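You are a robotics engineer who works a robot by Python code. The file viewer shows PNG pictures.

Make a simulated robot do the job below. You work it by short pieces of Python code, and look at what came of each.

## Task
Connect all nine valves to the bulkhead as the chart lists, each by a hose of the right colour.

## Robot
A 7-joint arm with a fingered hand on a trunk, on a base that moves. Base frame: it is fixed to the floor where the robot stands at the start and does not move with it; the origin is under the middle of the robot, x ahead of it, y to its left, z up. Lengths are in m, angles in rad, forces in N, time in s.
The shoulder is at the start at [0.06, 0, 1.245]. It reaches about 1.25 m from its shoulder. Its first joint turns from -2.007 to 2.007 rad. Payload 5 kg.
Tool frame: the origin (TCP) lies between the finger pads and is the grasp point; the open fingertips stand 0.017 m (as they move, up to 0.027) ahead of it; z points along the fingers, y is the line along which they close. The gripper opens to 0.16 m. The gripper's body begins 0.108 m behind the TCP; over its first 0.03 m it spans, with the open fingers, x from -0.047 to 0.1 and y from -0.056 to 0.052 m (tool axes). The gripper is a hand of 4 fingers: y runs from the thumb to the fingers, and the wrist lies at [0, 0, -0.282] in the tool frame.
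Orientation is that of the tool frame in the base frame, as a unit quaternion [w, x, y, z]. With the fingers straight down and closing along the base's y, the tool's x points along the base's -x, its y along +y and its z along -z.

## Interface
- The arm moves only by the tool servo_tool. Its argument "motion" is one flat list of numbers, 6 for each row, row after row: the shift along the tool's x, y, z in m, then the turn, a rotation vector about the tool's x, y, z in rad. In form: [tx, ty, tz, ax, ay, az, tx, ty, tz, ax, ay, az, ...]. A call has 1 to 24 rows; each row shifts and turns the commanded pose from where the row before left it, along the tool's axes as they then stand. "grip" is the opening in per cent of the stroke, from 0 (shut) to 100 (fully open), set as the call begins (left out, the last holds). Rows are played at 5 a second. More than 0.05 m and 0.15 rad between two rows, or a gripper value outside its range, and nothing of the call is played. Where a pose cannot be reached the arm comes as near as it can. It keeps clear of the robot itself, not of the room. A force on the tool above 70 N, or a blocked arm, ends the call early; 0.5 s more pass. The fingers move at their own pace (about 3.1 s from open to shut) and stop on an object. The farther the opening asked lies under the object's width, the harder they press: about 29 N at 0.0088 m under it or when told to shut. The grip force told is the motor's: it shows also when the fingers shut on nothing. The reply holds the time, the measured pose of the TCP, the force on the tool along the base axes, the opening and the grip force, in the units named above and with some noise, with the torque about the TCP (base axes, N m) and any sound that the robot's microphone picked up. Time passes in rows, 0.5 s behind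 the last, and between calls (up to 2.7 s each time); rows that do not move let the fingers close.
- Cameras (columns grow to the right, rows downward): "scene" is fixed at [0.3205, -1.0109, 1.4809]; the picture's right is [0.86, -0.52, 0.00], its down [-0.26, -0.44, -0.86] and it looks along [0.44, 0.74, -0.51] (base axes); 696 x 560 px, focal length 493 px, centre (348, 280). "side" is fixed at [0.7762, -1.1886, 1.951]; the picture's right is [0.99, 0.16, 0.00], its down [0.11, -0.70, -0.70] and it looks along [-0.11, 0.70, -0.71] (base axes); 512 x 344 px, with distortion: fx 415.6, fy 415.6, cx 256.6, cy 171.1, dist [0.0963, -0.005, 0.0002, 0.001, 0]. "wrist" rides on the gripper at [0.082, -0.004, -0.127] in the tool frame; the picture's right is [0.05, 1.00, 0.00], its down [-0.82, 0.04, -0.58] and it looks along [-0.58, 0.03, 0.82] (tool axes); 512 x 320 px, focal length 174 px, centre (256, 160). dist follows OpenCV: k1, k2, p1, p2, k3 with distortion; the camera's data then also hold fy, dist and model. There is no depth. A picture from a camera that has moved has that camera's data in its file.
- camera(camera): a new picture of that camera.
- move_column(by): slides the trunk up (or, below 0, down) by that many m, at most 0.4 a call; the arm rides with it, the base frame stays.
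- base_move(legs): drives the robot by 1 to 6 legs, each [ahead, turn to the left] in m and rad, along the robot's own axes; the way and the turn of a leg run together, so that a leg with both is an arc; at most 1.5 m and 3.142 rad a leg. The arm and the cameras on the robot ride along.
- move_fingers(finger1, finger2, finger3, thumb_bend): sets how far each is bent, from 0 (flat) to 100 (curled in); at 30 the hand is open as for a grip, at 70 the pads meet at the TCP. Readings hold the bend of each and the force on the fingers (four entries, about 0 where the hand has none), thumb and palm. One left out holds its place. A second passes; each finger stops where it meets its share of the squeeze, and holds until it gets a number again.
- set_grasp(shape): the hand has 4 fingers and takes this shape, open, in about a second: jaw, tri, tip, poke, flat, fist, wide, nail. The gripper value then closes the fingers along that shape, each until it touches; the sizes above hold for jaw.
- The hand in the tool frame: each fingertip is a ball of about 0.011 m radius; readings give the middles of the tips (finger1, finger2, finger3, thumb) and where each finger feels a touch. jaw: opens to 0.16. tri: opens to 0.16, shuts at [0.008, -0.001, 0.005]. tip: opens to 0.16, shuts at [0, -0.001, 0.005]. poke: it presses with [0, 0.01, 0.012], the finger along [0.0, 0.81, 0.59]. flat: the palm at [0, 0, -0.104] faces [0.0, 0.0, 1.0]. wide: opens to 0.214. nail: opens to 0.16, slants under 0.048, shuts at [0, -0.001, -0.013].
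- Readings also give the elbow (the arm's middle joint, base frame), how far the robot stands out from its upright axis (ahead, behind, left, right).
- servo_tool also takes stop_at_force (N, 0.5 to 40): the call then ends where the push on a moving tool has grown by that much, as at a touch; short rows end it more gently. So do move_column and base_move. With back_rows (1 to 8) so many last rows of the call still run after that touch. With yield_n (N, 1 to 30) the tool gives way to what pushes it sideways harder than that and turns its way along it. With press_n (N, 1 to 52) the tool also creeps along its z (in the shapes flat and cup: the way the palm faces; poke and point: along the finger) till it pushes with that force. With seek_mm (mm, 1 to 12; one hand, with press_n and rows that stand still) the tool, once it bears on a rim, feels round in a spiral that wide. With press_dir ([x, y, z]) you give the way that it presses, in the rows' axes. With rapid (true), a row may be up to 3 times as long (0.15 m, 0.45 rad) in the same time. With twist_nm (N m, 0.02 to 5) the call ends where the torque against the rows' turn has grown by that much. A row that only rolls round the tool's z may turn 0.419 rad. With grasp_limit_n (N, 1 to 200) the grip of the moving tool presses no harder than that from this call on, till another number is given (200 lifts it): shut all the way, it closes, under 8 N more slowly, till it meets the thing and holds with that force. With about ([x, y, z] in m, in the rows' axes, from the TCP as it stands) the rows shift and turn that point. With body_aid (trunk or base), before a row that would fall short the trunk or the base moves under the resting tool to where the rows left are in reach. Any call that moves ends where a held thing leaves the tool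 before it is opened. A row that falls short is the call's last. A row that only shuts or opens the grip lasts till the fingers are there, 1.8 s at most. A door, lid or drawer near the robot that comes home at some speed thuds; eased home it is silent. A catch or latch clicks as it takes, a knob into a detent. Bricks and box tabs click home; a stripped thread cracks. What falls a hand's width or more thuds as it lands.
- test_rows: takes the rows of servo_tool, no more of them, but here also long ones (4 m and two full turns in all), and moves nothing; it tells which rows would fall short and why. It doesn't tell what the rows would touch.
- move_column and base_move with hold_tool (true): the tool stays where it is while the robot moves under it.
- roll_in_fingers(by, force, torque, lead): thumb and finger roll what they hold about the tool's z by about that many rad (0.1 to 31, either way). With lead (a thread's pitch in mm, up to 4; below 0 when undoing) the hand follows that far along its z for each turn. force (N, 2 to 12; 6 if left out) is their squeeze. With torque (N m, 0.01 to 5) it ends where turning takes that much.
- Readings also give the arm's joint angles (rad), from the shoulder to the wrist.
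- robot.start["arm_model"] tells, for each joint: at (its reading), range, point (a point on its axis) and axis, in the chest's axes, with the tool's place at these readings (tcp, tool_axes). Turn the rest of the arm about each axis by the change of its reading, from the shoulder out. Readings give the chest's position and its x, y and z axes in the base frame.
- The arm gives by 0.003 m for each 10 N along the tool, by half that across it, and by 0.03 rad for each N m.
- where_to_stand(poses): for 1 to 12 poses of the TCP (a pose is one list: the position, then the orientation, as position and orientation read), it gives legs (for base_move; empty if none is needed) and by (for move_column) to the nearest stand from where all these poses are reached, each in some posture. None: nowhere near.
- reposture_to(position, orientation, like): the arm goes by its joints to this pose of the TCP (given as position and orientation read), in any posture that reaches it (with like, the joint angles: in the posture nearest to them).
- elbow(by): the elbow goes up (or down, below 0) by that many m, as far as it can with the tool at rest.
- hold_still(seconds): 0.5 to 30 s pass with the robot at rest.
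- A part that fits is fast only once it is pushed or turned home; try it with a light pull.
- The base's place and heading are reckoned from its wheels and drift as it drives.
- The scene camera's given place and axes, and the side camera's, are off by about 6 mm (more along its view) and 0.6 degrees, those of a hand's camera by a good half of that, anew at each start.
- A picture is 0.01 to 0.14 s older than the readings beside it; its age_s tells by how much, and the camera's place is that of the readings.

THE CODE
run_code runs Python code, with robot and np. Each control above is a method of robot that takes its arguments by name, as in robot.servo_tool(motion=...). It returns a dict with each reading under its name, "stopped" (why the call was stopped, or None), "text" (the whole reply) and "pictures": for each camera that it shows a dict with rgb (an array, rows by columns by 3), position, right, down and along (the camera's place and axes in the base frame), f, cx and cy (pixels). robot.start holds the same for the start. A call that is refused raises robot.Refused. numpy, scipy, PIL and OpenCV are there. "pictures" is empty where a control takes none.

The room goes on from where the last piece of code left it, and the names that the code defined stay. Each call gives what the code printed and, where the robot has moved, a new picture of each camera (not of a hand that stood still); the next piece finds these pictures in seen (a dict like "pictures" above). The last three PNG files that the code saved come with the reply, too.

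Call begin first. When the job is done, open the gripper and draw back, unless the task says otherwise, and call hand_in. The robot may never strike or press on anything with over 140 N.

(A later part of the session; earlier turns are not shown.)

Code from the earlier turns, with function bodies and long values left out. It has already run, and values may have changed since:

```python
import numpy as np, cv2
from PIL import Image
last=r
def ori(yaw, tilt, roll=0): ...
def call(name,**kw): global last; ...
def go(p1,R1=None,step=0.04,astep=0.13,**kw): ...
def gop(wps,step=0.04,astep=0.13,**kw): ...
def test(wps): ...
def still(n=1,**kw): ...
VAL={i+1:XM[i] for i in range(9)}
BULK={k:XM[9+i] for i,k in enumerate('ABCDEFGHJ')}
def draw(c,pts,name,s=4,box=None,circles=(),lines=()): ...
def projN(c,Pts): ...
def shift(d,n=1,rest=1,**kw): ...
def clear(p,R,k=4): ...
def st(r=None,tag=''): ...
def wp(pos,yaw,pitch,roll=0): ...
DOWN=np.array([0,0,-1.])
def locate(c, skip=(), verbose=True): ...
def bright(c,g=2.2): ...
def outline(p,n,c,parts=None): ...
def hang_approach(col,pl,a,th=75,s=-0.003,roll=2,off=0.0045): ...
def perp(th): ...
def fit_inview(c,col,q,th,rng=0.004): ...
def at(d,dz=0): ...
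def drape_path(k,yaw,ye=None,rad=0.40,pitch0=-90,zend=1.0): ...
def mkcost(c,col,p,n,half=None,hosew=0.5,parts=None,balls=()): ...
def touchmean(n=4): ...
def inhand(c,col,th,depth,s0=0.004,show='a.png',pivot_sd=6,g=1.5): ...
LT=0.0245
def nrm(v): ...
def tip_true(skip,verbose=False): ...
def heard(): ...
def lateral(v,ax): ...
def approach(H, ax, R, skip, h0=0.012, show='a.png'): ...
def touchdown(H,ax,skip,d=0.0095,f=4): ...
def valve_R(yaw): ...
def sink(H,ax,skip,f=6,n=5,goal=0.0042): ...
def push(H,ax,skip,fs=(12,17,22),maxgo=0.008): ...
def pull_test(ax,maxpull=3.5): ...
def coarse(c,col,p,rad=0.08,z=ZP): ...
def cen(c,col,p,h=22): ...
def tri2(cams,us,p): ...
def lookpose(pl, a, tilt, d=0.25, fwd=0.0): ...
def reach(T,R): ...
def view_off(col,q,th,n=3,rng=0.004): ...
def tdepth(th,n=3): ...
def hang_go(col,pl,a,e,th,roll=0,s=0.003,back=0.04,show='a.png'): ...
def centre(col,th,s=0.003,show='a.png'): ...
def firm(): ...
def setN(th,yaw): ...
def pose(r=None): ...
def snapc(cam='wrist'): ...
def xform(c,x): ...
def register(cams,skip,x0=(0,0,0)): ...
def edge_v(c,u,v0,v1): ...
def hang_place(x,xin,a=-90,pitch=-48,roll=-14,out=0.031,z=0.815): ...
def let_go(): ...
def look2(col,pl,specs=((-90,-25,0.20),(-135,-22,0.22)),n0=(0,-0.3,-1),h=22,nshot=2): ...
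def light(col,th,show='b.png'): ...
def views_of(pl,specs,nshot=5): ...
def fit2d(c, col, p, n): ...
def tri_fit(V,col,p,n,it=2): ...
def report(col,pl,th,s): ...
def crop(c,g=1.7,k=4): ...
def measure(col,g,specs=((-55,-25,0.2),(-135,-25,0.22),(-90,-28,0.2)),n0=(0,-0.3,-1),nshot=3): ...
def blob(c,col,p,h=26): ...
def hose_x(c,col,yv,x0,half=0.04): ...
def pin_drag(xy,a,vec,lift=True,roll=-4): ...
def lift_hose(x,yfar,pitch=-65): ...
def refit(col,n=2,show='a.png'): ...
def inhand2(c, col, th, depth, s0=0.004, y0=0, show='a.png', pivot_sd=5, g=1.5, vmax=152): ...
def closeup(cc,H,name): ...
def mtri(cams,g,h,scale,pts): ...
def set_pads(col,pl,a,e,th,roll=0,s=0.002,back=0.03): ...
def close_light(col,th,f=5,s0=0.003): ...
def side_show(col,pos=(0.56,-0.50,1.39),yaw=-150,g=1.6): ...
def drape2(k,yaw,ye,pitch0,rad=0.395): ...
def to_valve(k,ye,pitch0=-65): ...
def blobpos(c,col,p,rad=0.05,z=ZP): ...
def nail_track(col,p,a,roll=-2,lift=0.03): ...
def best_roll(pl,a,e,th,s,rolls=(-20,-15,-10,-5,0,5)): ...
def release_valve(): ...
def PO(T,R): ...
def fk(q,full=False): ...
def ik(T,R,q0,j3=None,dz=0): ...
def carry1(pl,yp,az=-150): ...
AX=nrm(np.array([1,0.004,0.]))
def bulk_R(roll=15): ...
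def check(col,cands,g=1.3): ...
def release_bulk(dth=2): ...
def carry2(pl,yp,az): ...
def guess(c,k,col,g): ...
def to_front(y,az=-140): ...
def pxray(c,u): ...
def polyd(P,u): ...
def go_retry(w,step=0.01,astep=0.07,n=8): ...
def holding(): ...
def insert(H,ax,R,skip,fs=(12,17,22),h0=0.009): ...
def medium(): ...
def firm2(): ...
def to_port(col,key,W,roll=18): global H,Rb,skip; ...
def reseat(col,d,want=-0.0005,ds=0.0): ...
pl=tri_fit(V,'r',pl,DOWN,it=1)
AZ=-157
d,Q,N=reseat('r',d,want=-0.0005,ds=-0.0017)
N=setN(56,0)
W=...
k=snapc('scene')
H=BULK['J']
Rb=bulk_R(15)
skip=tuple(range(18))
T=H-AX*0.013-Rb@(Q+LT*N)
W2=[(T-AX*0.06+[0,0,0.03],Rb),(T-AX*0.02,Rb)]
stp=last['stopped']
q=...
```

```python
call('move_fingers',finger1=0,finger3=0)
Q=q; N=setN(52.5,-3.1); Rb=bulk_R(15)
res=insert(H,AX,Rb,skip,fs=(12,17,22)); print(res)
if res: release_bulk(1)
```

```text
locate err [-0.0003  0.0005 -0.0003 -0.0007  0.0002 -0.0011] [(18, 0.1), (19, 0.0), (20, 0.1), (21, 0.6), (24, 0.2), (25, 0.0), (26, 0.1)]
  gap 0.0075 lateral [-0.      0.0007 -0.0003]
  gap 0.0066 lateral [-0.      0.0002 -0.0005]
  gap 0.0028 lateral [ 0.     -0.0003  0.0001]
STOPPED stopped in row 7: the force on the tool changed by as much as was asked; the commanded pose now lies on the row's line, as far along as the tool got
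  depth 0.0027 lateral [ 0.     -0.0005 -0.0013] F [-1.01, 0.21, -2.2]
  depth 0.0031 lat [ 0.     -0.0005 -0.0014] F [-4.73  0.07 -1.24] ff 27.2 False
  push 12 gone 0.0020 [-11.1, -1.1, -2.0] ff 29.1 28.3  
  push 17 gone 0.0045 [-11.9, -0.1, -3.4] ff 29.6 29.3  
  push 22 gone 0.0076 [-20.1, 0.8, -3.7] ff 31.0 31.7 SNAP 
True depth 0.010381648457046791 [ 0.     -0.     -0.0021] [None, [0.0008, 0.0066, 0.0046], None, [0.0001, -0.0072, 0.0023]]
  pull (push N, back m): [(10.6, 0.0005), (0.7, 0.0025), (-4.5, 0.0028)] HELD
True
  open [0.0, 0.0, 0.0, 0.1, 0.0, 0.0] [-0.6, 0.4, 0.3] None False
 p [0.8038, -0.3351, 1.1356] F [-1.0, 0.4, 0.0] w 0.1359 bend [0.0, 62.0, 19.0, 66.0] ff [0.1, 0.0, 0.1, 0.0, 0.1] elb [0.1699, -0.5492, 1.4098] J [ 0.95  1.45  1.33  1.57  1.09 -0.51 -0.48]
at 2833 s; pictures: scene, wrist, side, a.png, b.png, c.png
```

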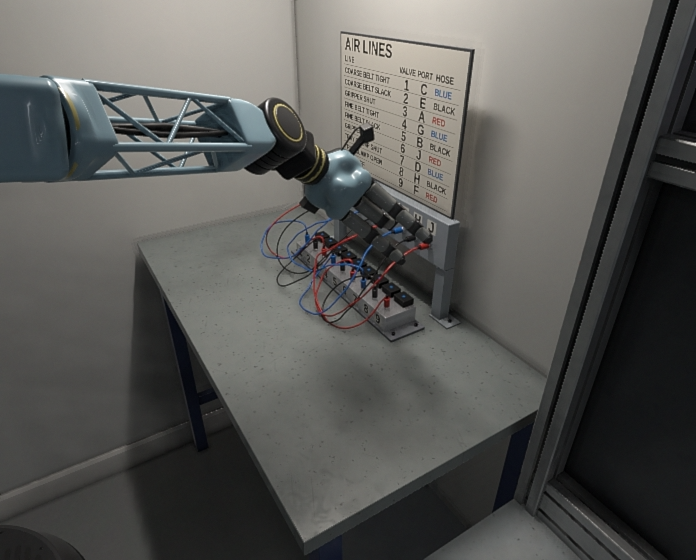

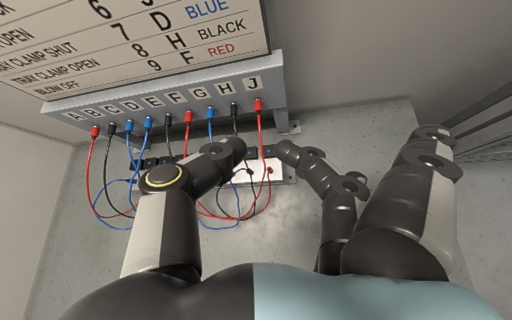

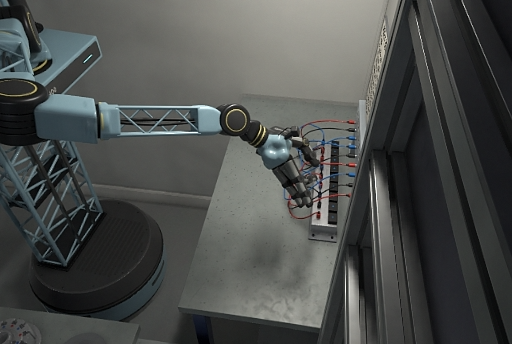

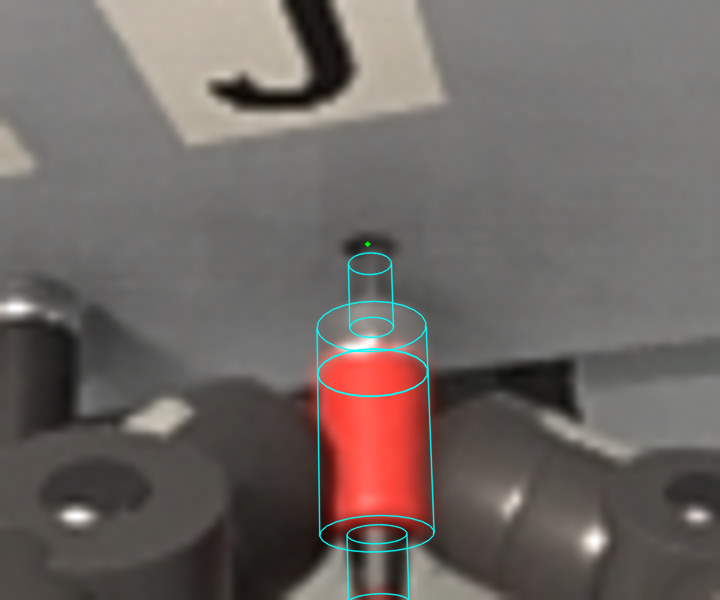

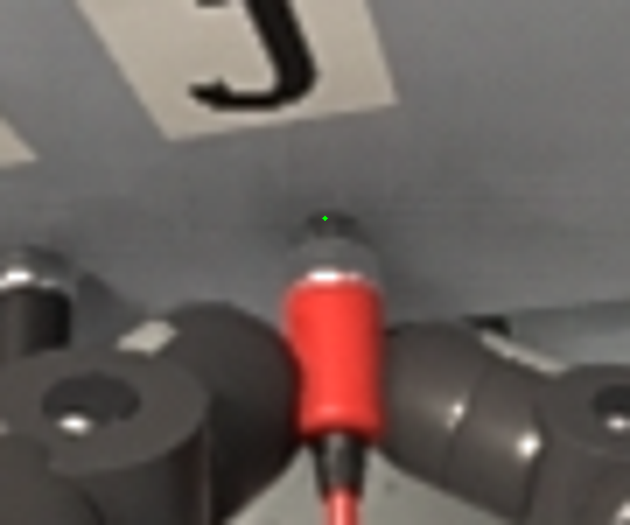

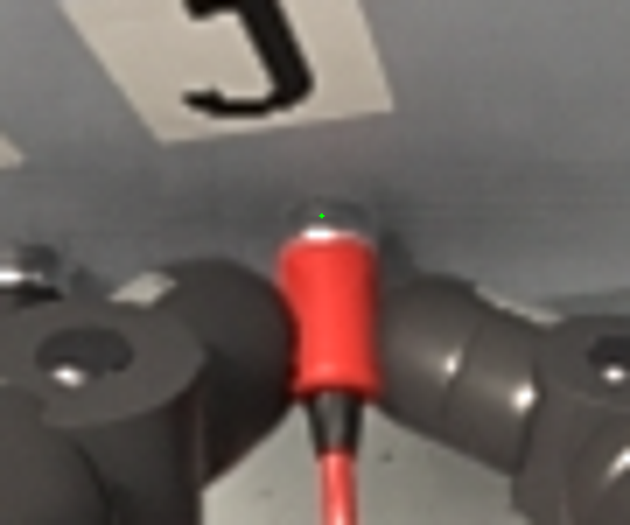

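```python
go(np.array([0.72,-0.22,1.17]),ori(0,35)); call('set_grasp',shape='jaw'); still(4,grip=100); st()
go(np.array([0.76,-0.14,1.10]),ori(0,38),step=0.025); still(3); cA=snapc(); draw(cA,[],'a.png',3)
k=snapc('scene')
go(np.array([0.55,-0.30,1.20]),ori(0,30),step=0.03); still(2); k=snapc('scene'); kd=snapc('side')
draw(bright(k,1.4),[],'b.png',5.5,(245,165,465,350)); draw(bright(k,1.2),[],'c.png',5,(330,20,485,230))
```

```text
p [0.7188, -0.2146, 1.1689] F [0.14, -0.06, 0.15] w 0.1596 bend [30.0, 30.0, 30.0, 29.0] ff [0.0, 0.1, 0.1, 0.0, 0.1] elb [0.2032, -0.4855, 1.5275] J [ 0.81  1.21  1.31  1.74  1.36 -0.87 -0.56]
at 2841 s; pictures: scene, wrist, side, a.png, b.png, c.png
```

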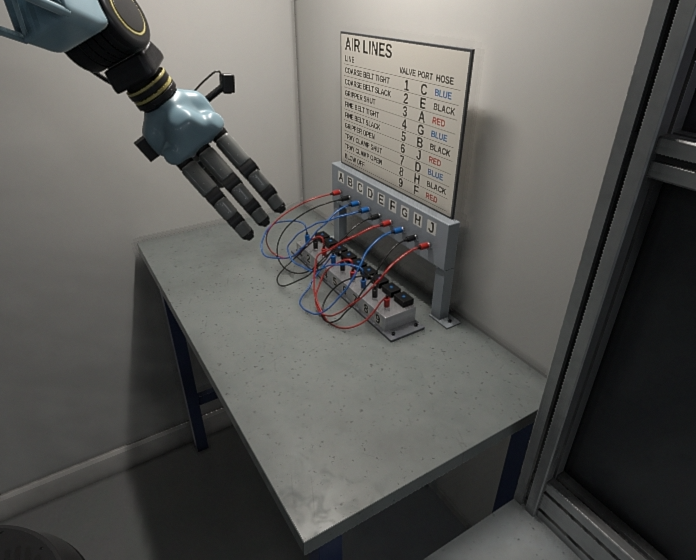

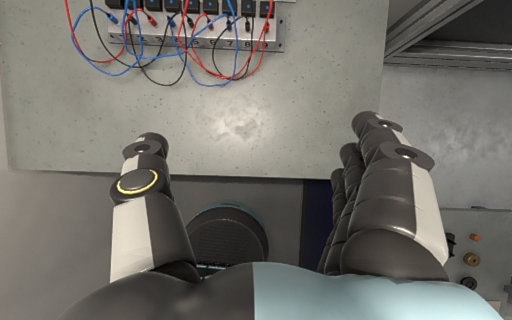

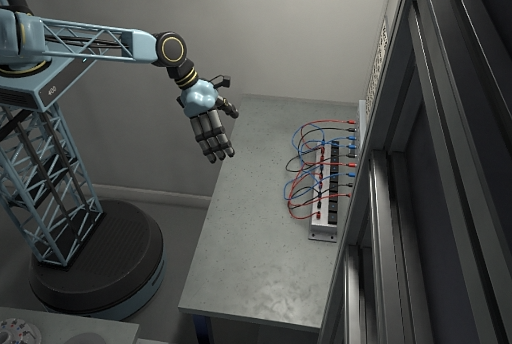

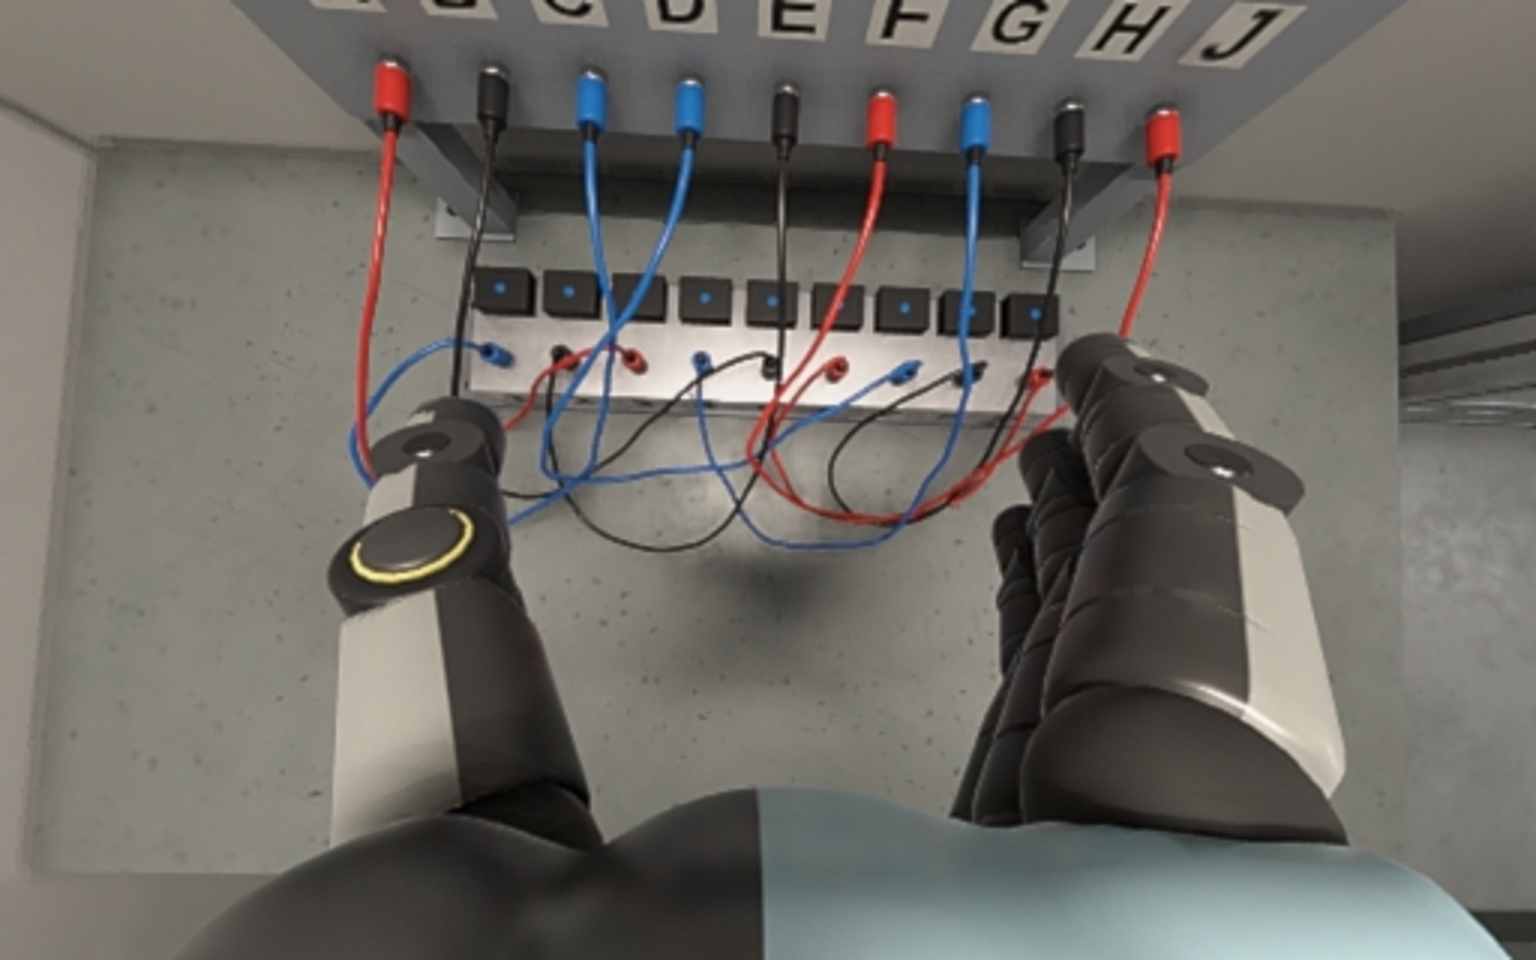

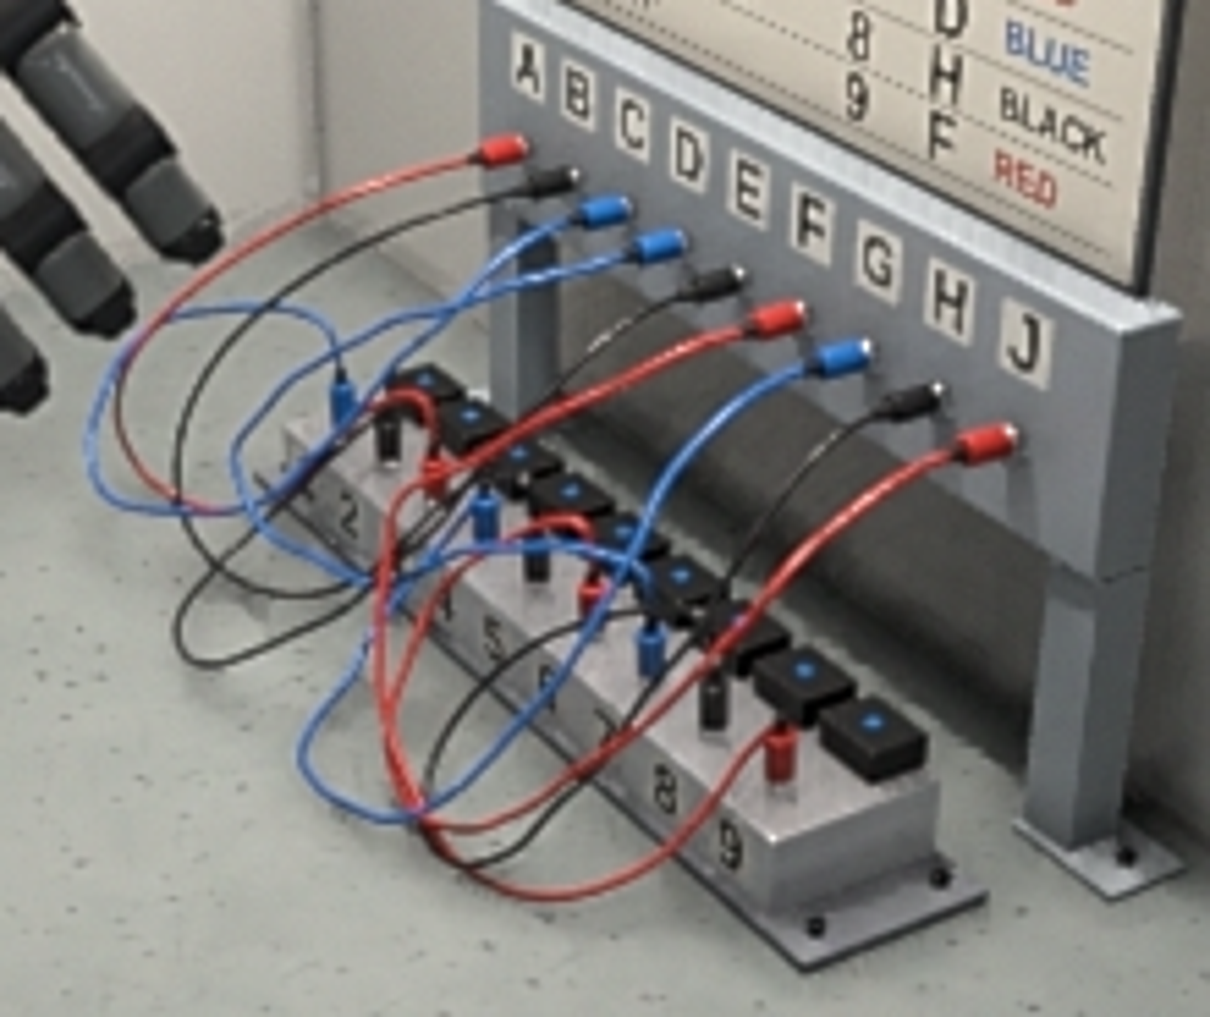

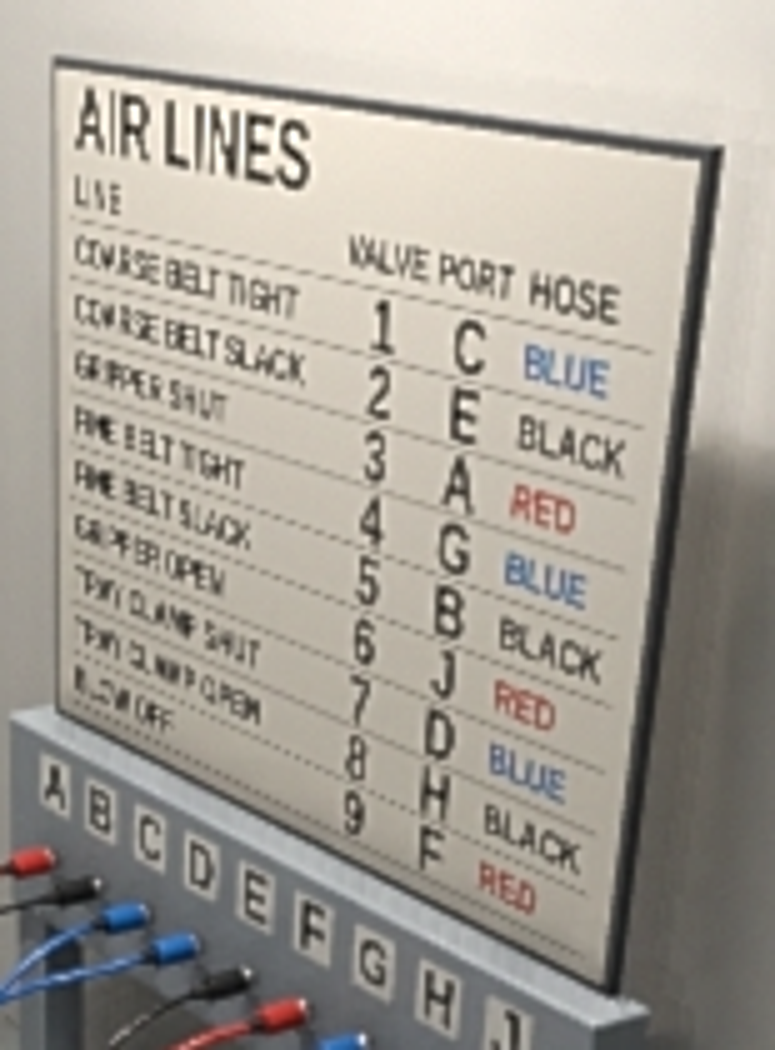

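```python
def tiles(cams_pts,name,hh=0.032):
    ims=[]
    for c,p,n,lab in cams_pts:
        h=int(c['f']*hh/np.linalg.norm(p-c['position']))+1; u=projN(c,p).astype(int); Hh,Ww=c['rgb'].shape[:2]
        x0=int(np.clip(u[0]-h,0,Ww-2*h)); y0=int(np.clip(u[1]-h,0,Hh-2*h))
        im=cv2.resize(draw(bright(c,1.2),[],None,340/(2*h),(x0,y0,x0+2*h,y0+2*h),lines=outline(p,n,c)),(340,340)).copy()
        cv2.putText(im,lab,(5,25),0,0.9,(255,255,0),2); ims.append(im)
    ims.append(np.zeros_like(ims[0])); Image.fromarray(np.vstack([np.hstack(ims[:5]),np.hstack(ims[5:10])])).save(name)
VB=[];VV=[]
for y in (-0.276,-0.141,-0.006):
    go(np.array([0.85,y,1.10]),ori(0,42),step=0.025); still(2); VB.append(locate(snapc(),skip=tuple(range(18)),verbose=False))
shift([-0.15,0,0.02],n=5)
for y in (-0.006,-0.141,-0.276):
    go(np.array([0.70,y,1.04]),ori(0,68),step=0.02); still(2); VV.append(locate(snapc(),skip=tuple(range(18)),verbose=False))
tiles([(VB[2-i//3],BULK[k_]-AX*0.0165,AX,k_) for i,k_ in enumerate('ABCDEFGHJ')],'a.png')
tiles([(VV[i//3],VAL[i+1]-DOWN*0.0165,DOWN,str(i+1)) for i in range(9)],'b.png'); st()
```

```text
p [0.702, -0.2692, 1.0388] F [0.17, 0.22, -0.24] w 0.1596 bend [30.0, 30.0, 30.0, 30.0] ff [0.0, 0.0, 0.0, 0.0, 0.0] elb [0.1704, -0.5482, 1.3911] J [ 0.94  1.46  1.01  1.94 -0.09 -0.83  0.43]
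at 2859 s; pictures: scene, wrist, side, a.png, b.png
```

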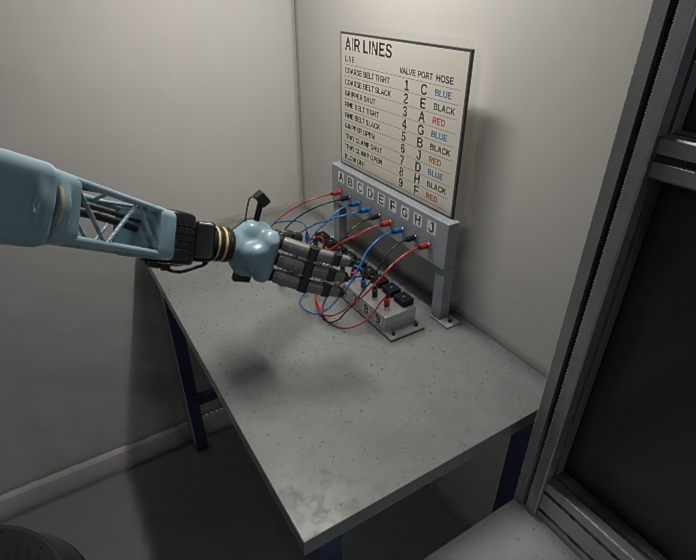

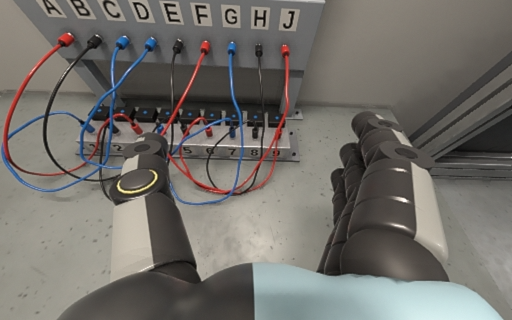

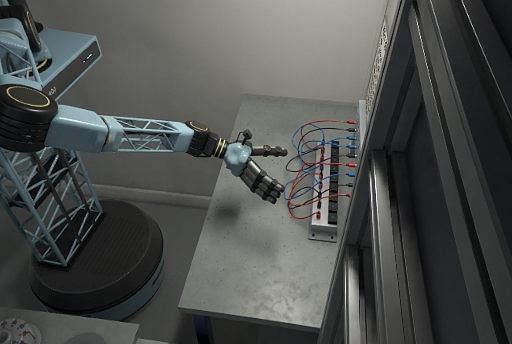

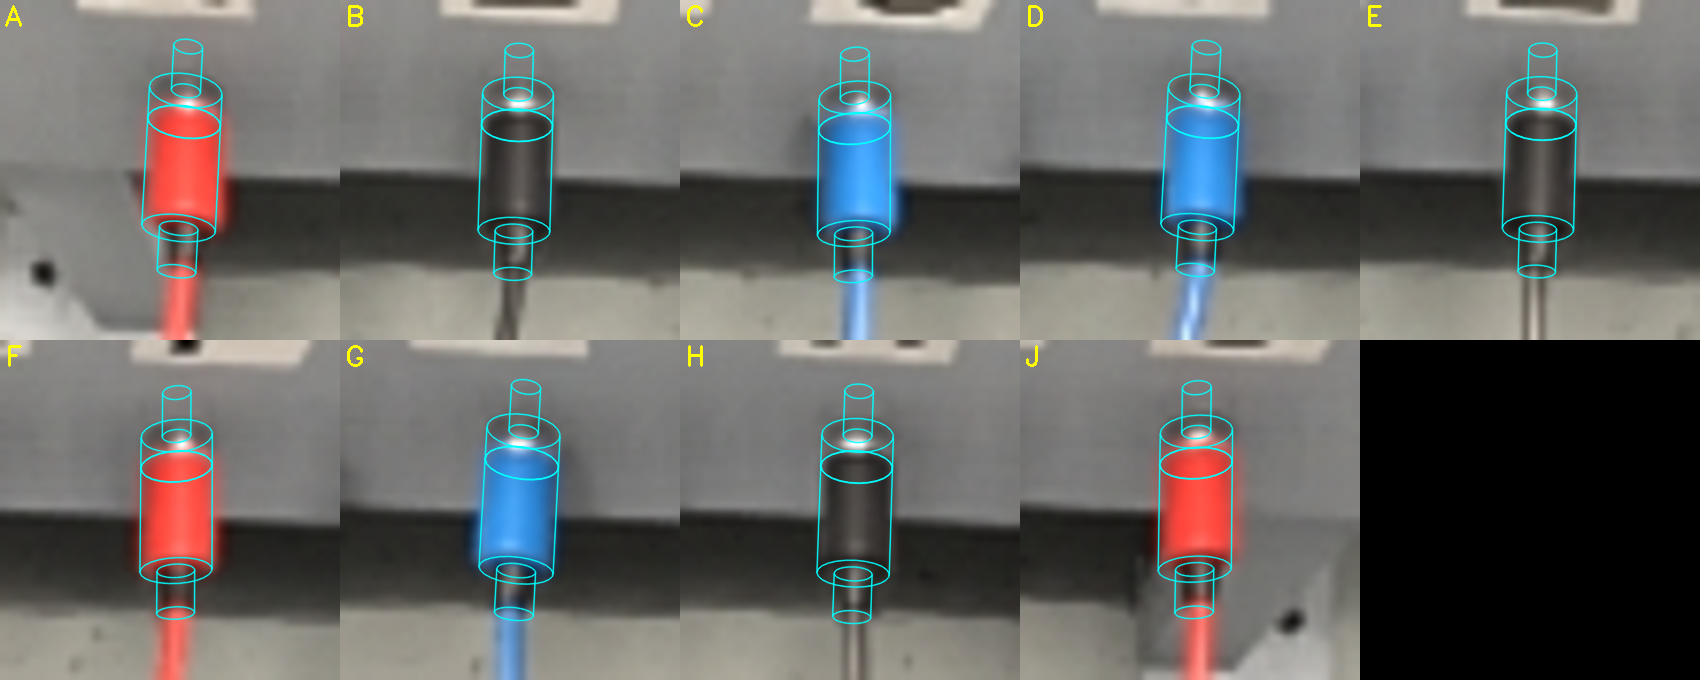

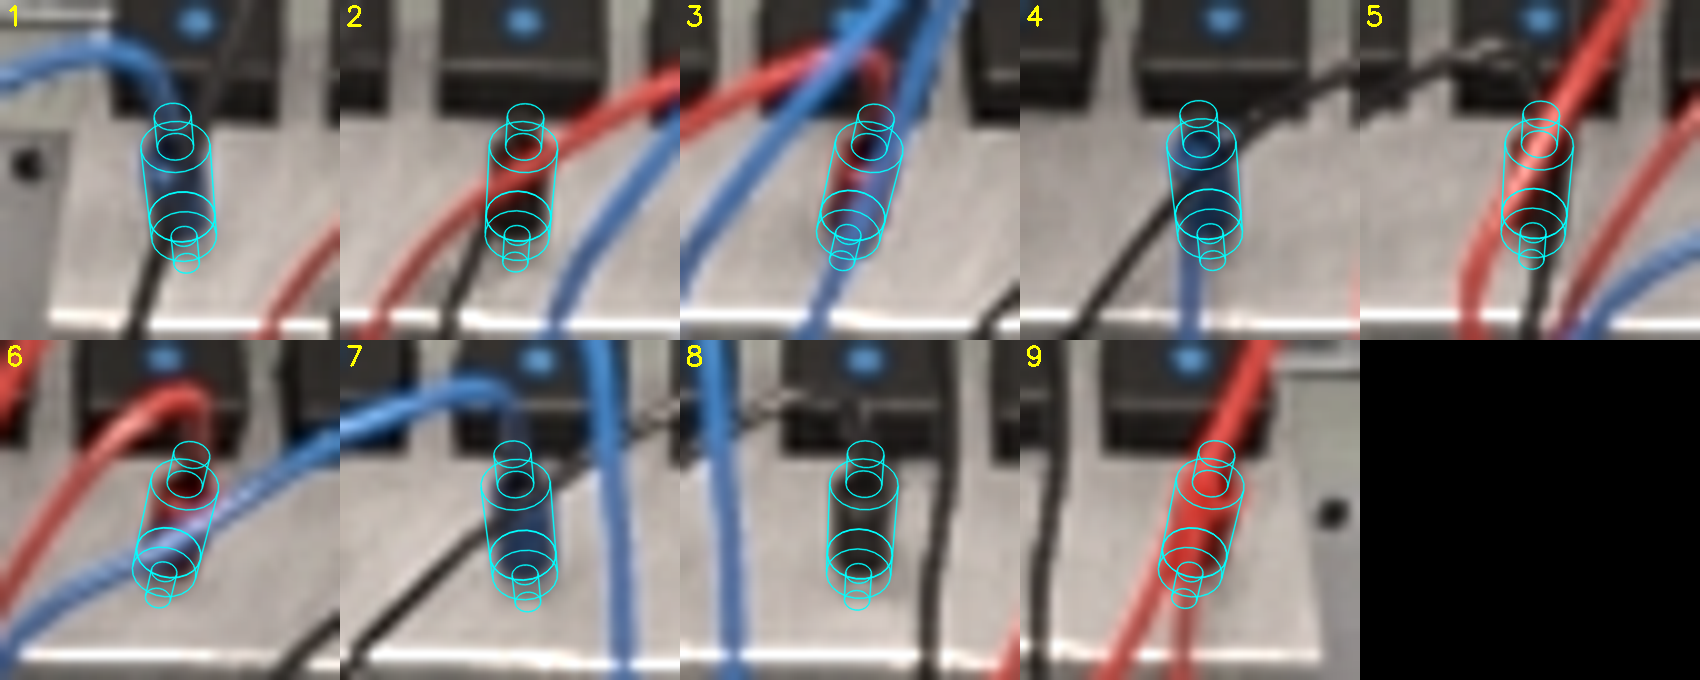

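```python
r=shift([-0.08,0,0.08],n=4)
r=go(np.array([0.48,-0.30,1.20]),ori(0,30),step=0.03)
r=still(3)
print(r['text'] if isinstance(r,dict) else r)
```

```text
t: 2862.2
position: [0.4804, -0.2958, 1.2011]
orientation: [-0.001, 0.966, 0.003, 0.259]
ft_force: [0.3, 0.6, 0.1]
mean force: [0.17, -0.17, 0.04]
moment: [0.01, -0.03, -0.01]
gripper_width: 0.1596
grasp_force: 0.1
shape: jaw
bend: [30.0, 30.0, 30.0, 30.0]
finger forces: [0.1, 0.0, 0.1, 0.1, 0.1, 0.0]
fingertips: [[0.0301, 0.09, 0.0055], [0.0005, 0.0903, 0.0069], [-0.0296, 0.0902, 0.0057], [-0.0004, -0.0929, 0.0035]]
joint angles: [1.285, 0.932, 1.391, 2.25, 1.501, -0.712, -0.539]
elbow: [0.0003, -0.5366, 1.6531]
joints allow a turn about the tool's z of: [3.491, -2.443]
trunk travel left (down, up): [-0.717, 0.273]
robot x, y, heading: [-0.1844, -0.1372, -0.078]
stands out: [0.725, 0.31, 0.35, 0.474]
chest position: [-0.1816, -0.1406, 1.3619]
chest axes: [[0.9966, -0.0829, 0.0], [0.0829, 0.9966, 0.0], [0.0, 0.0, 1.0]]
at 2862 s; pictures: scene, wrist, side
```

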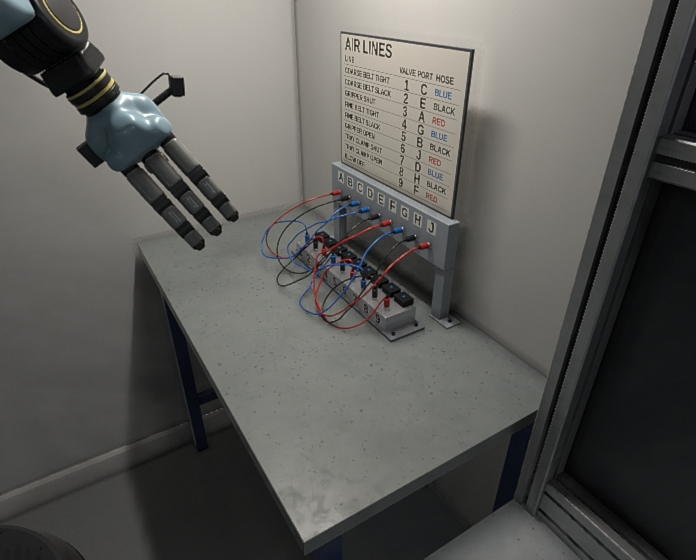

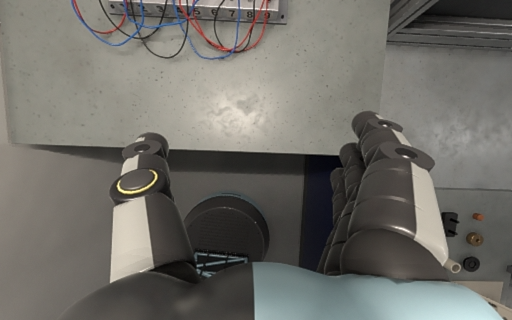

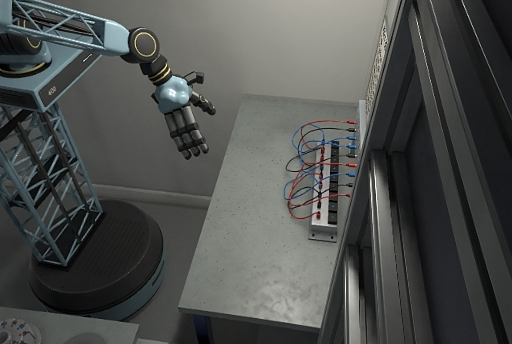

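```python
from PIL import Image
a=Image.fromarray(seen['scene']['rgb']).crop((245,20,485,350)).resize((960,1320),Image.LANCZOS); a.save('/tmp/final_scene.png')
b=Image.fromarray(seen['side']['rgb']).crop((275,105,375,250)).resize((800,1160),Image.LANCZOS); b.save('/tmp/final_side.png')
```

```text
at 2862 s; pictures: final_scene.png, final_side.png
```

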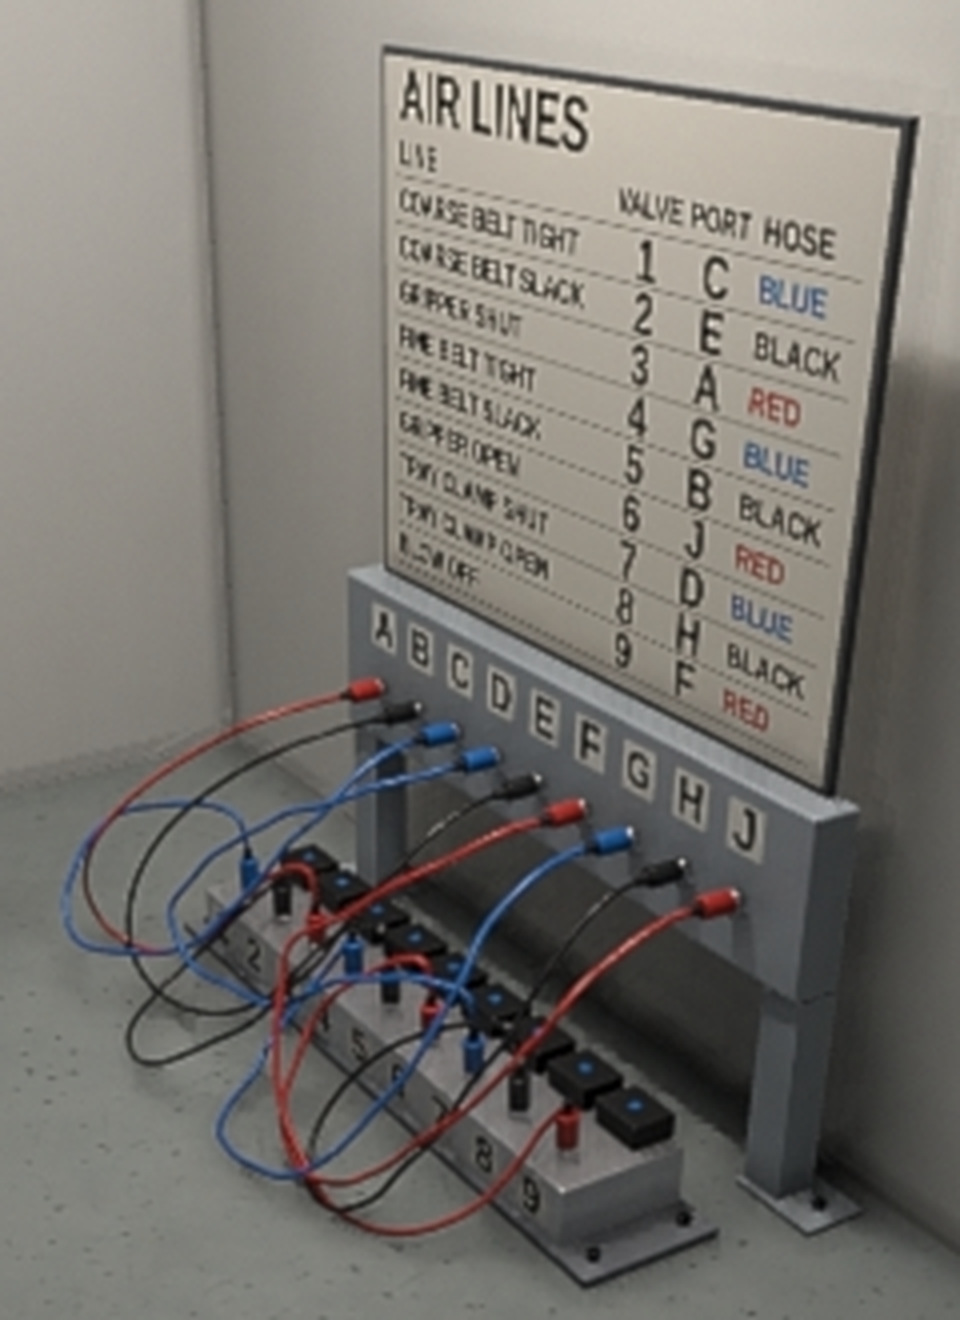

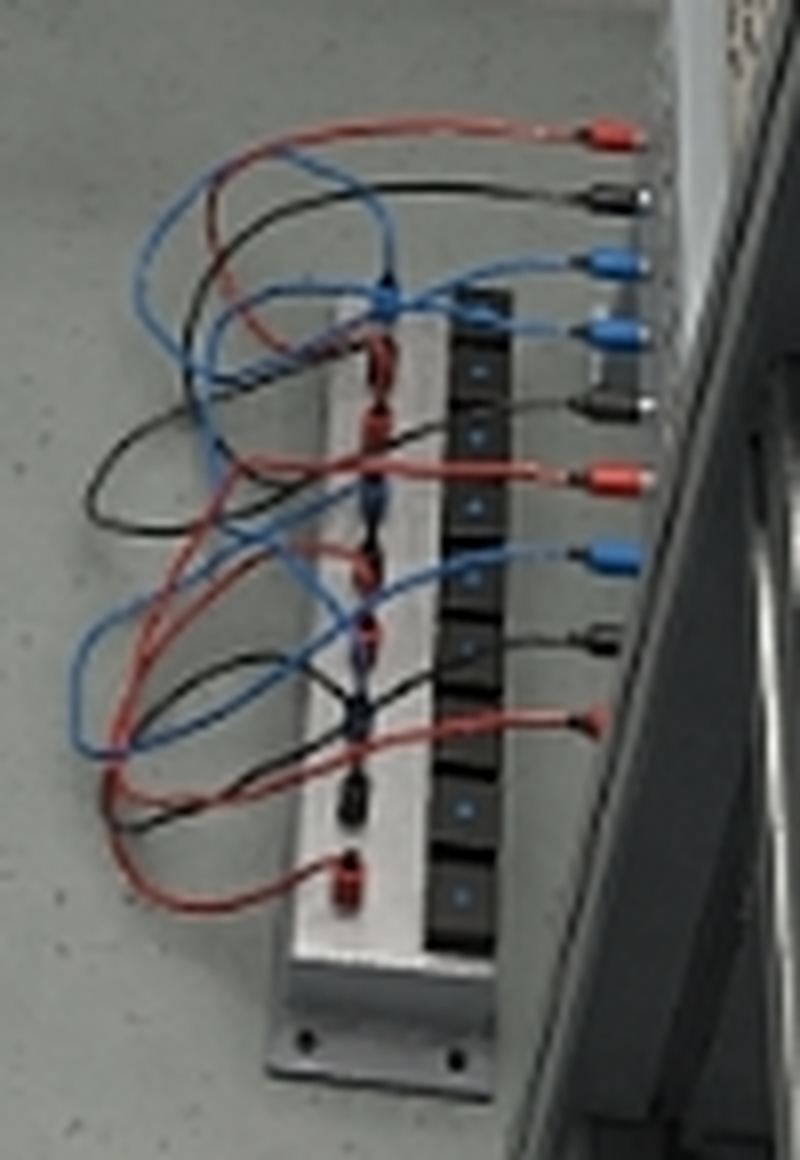

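Request:
hand_in()

```text
Handed in.
```

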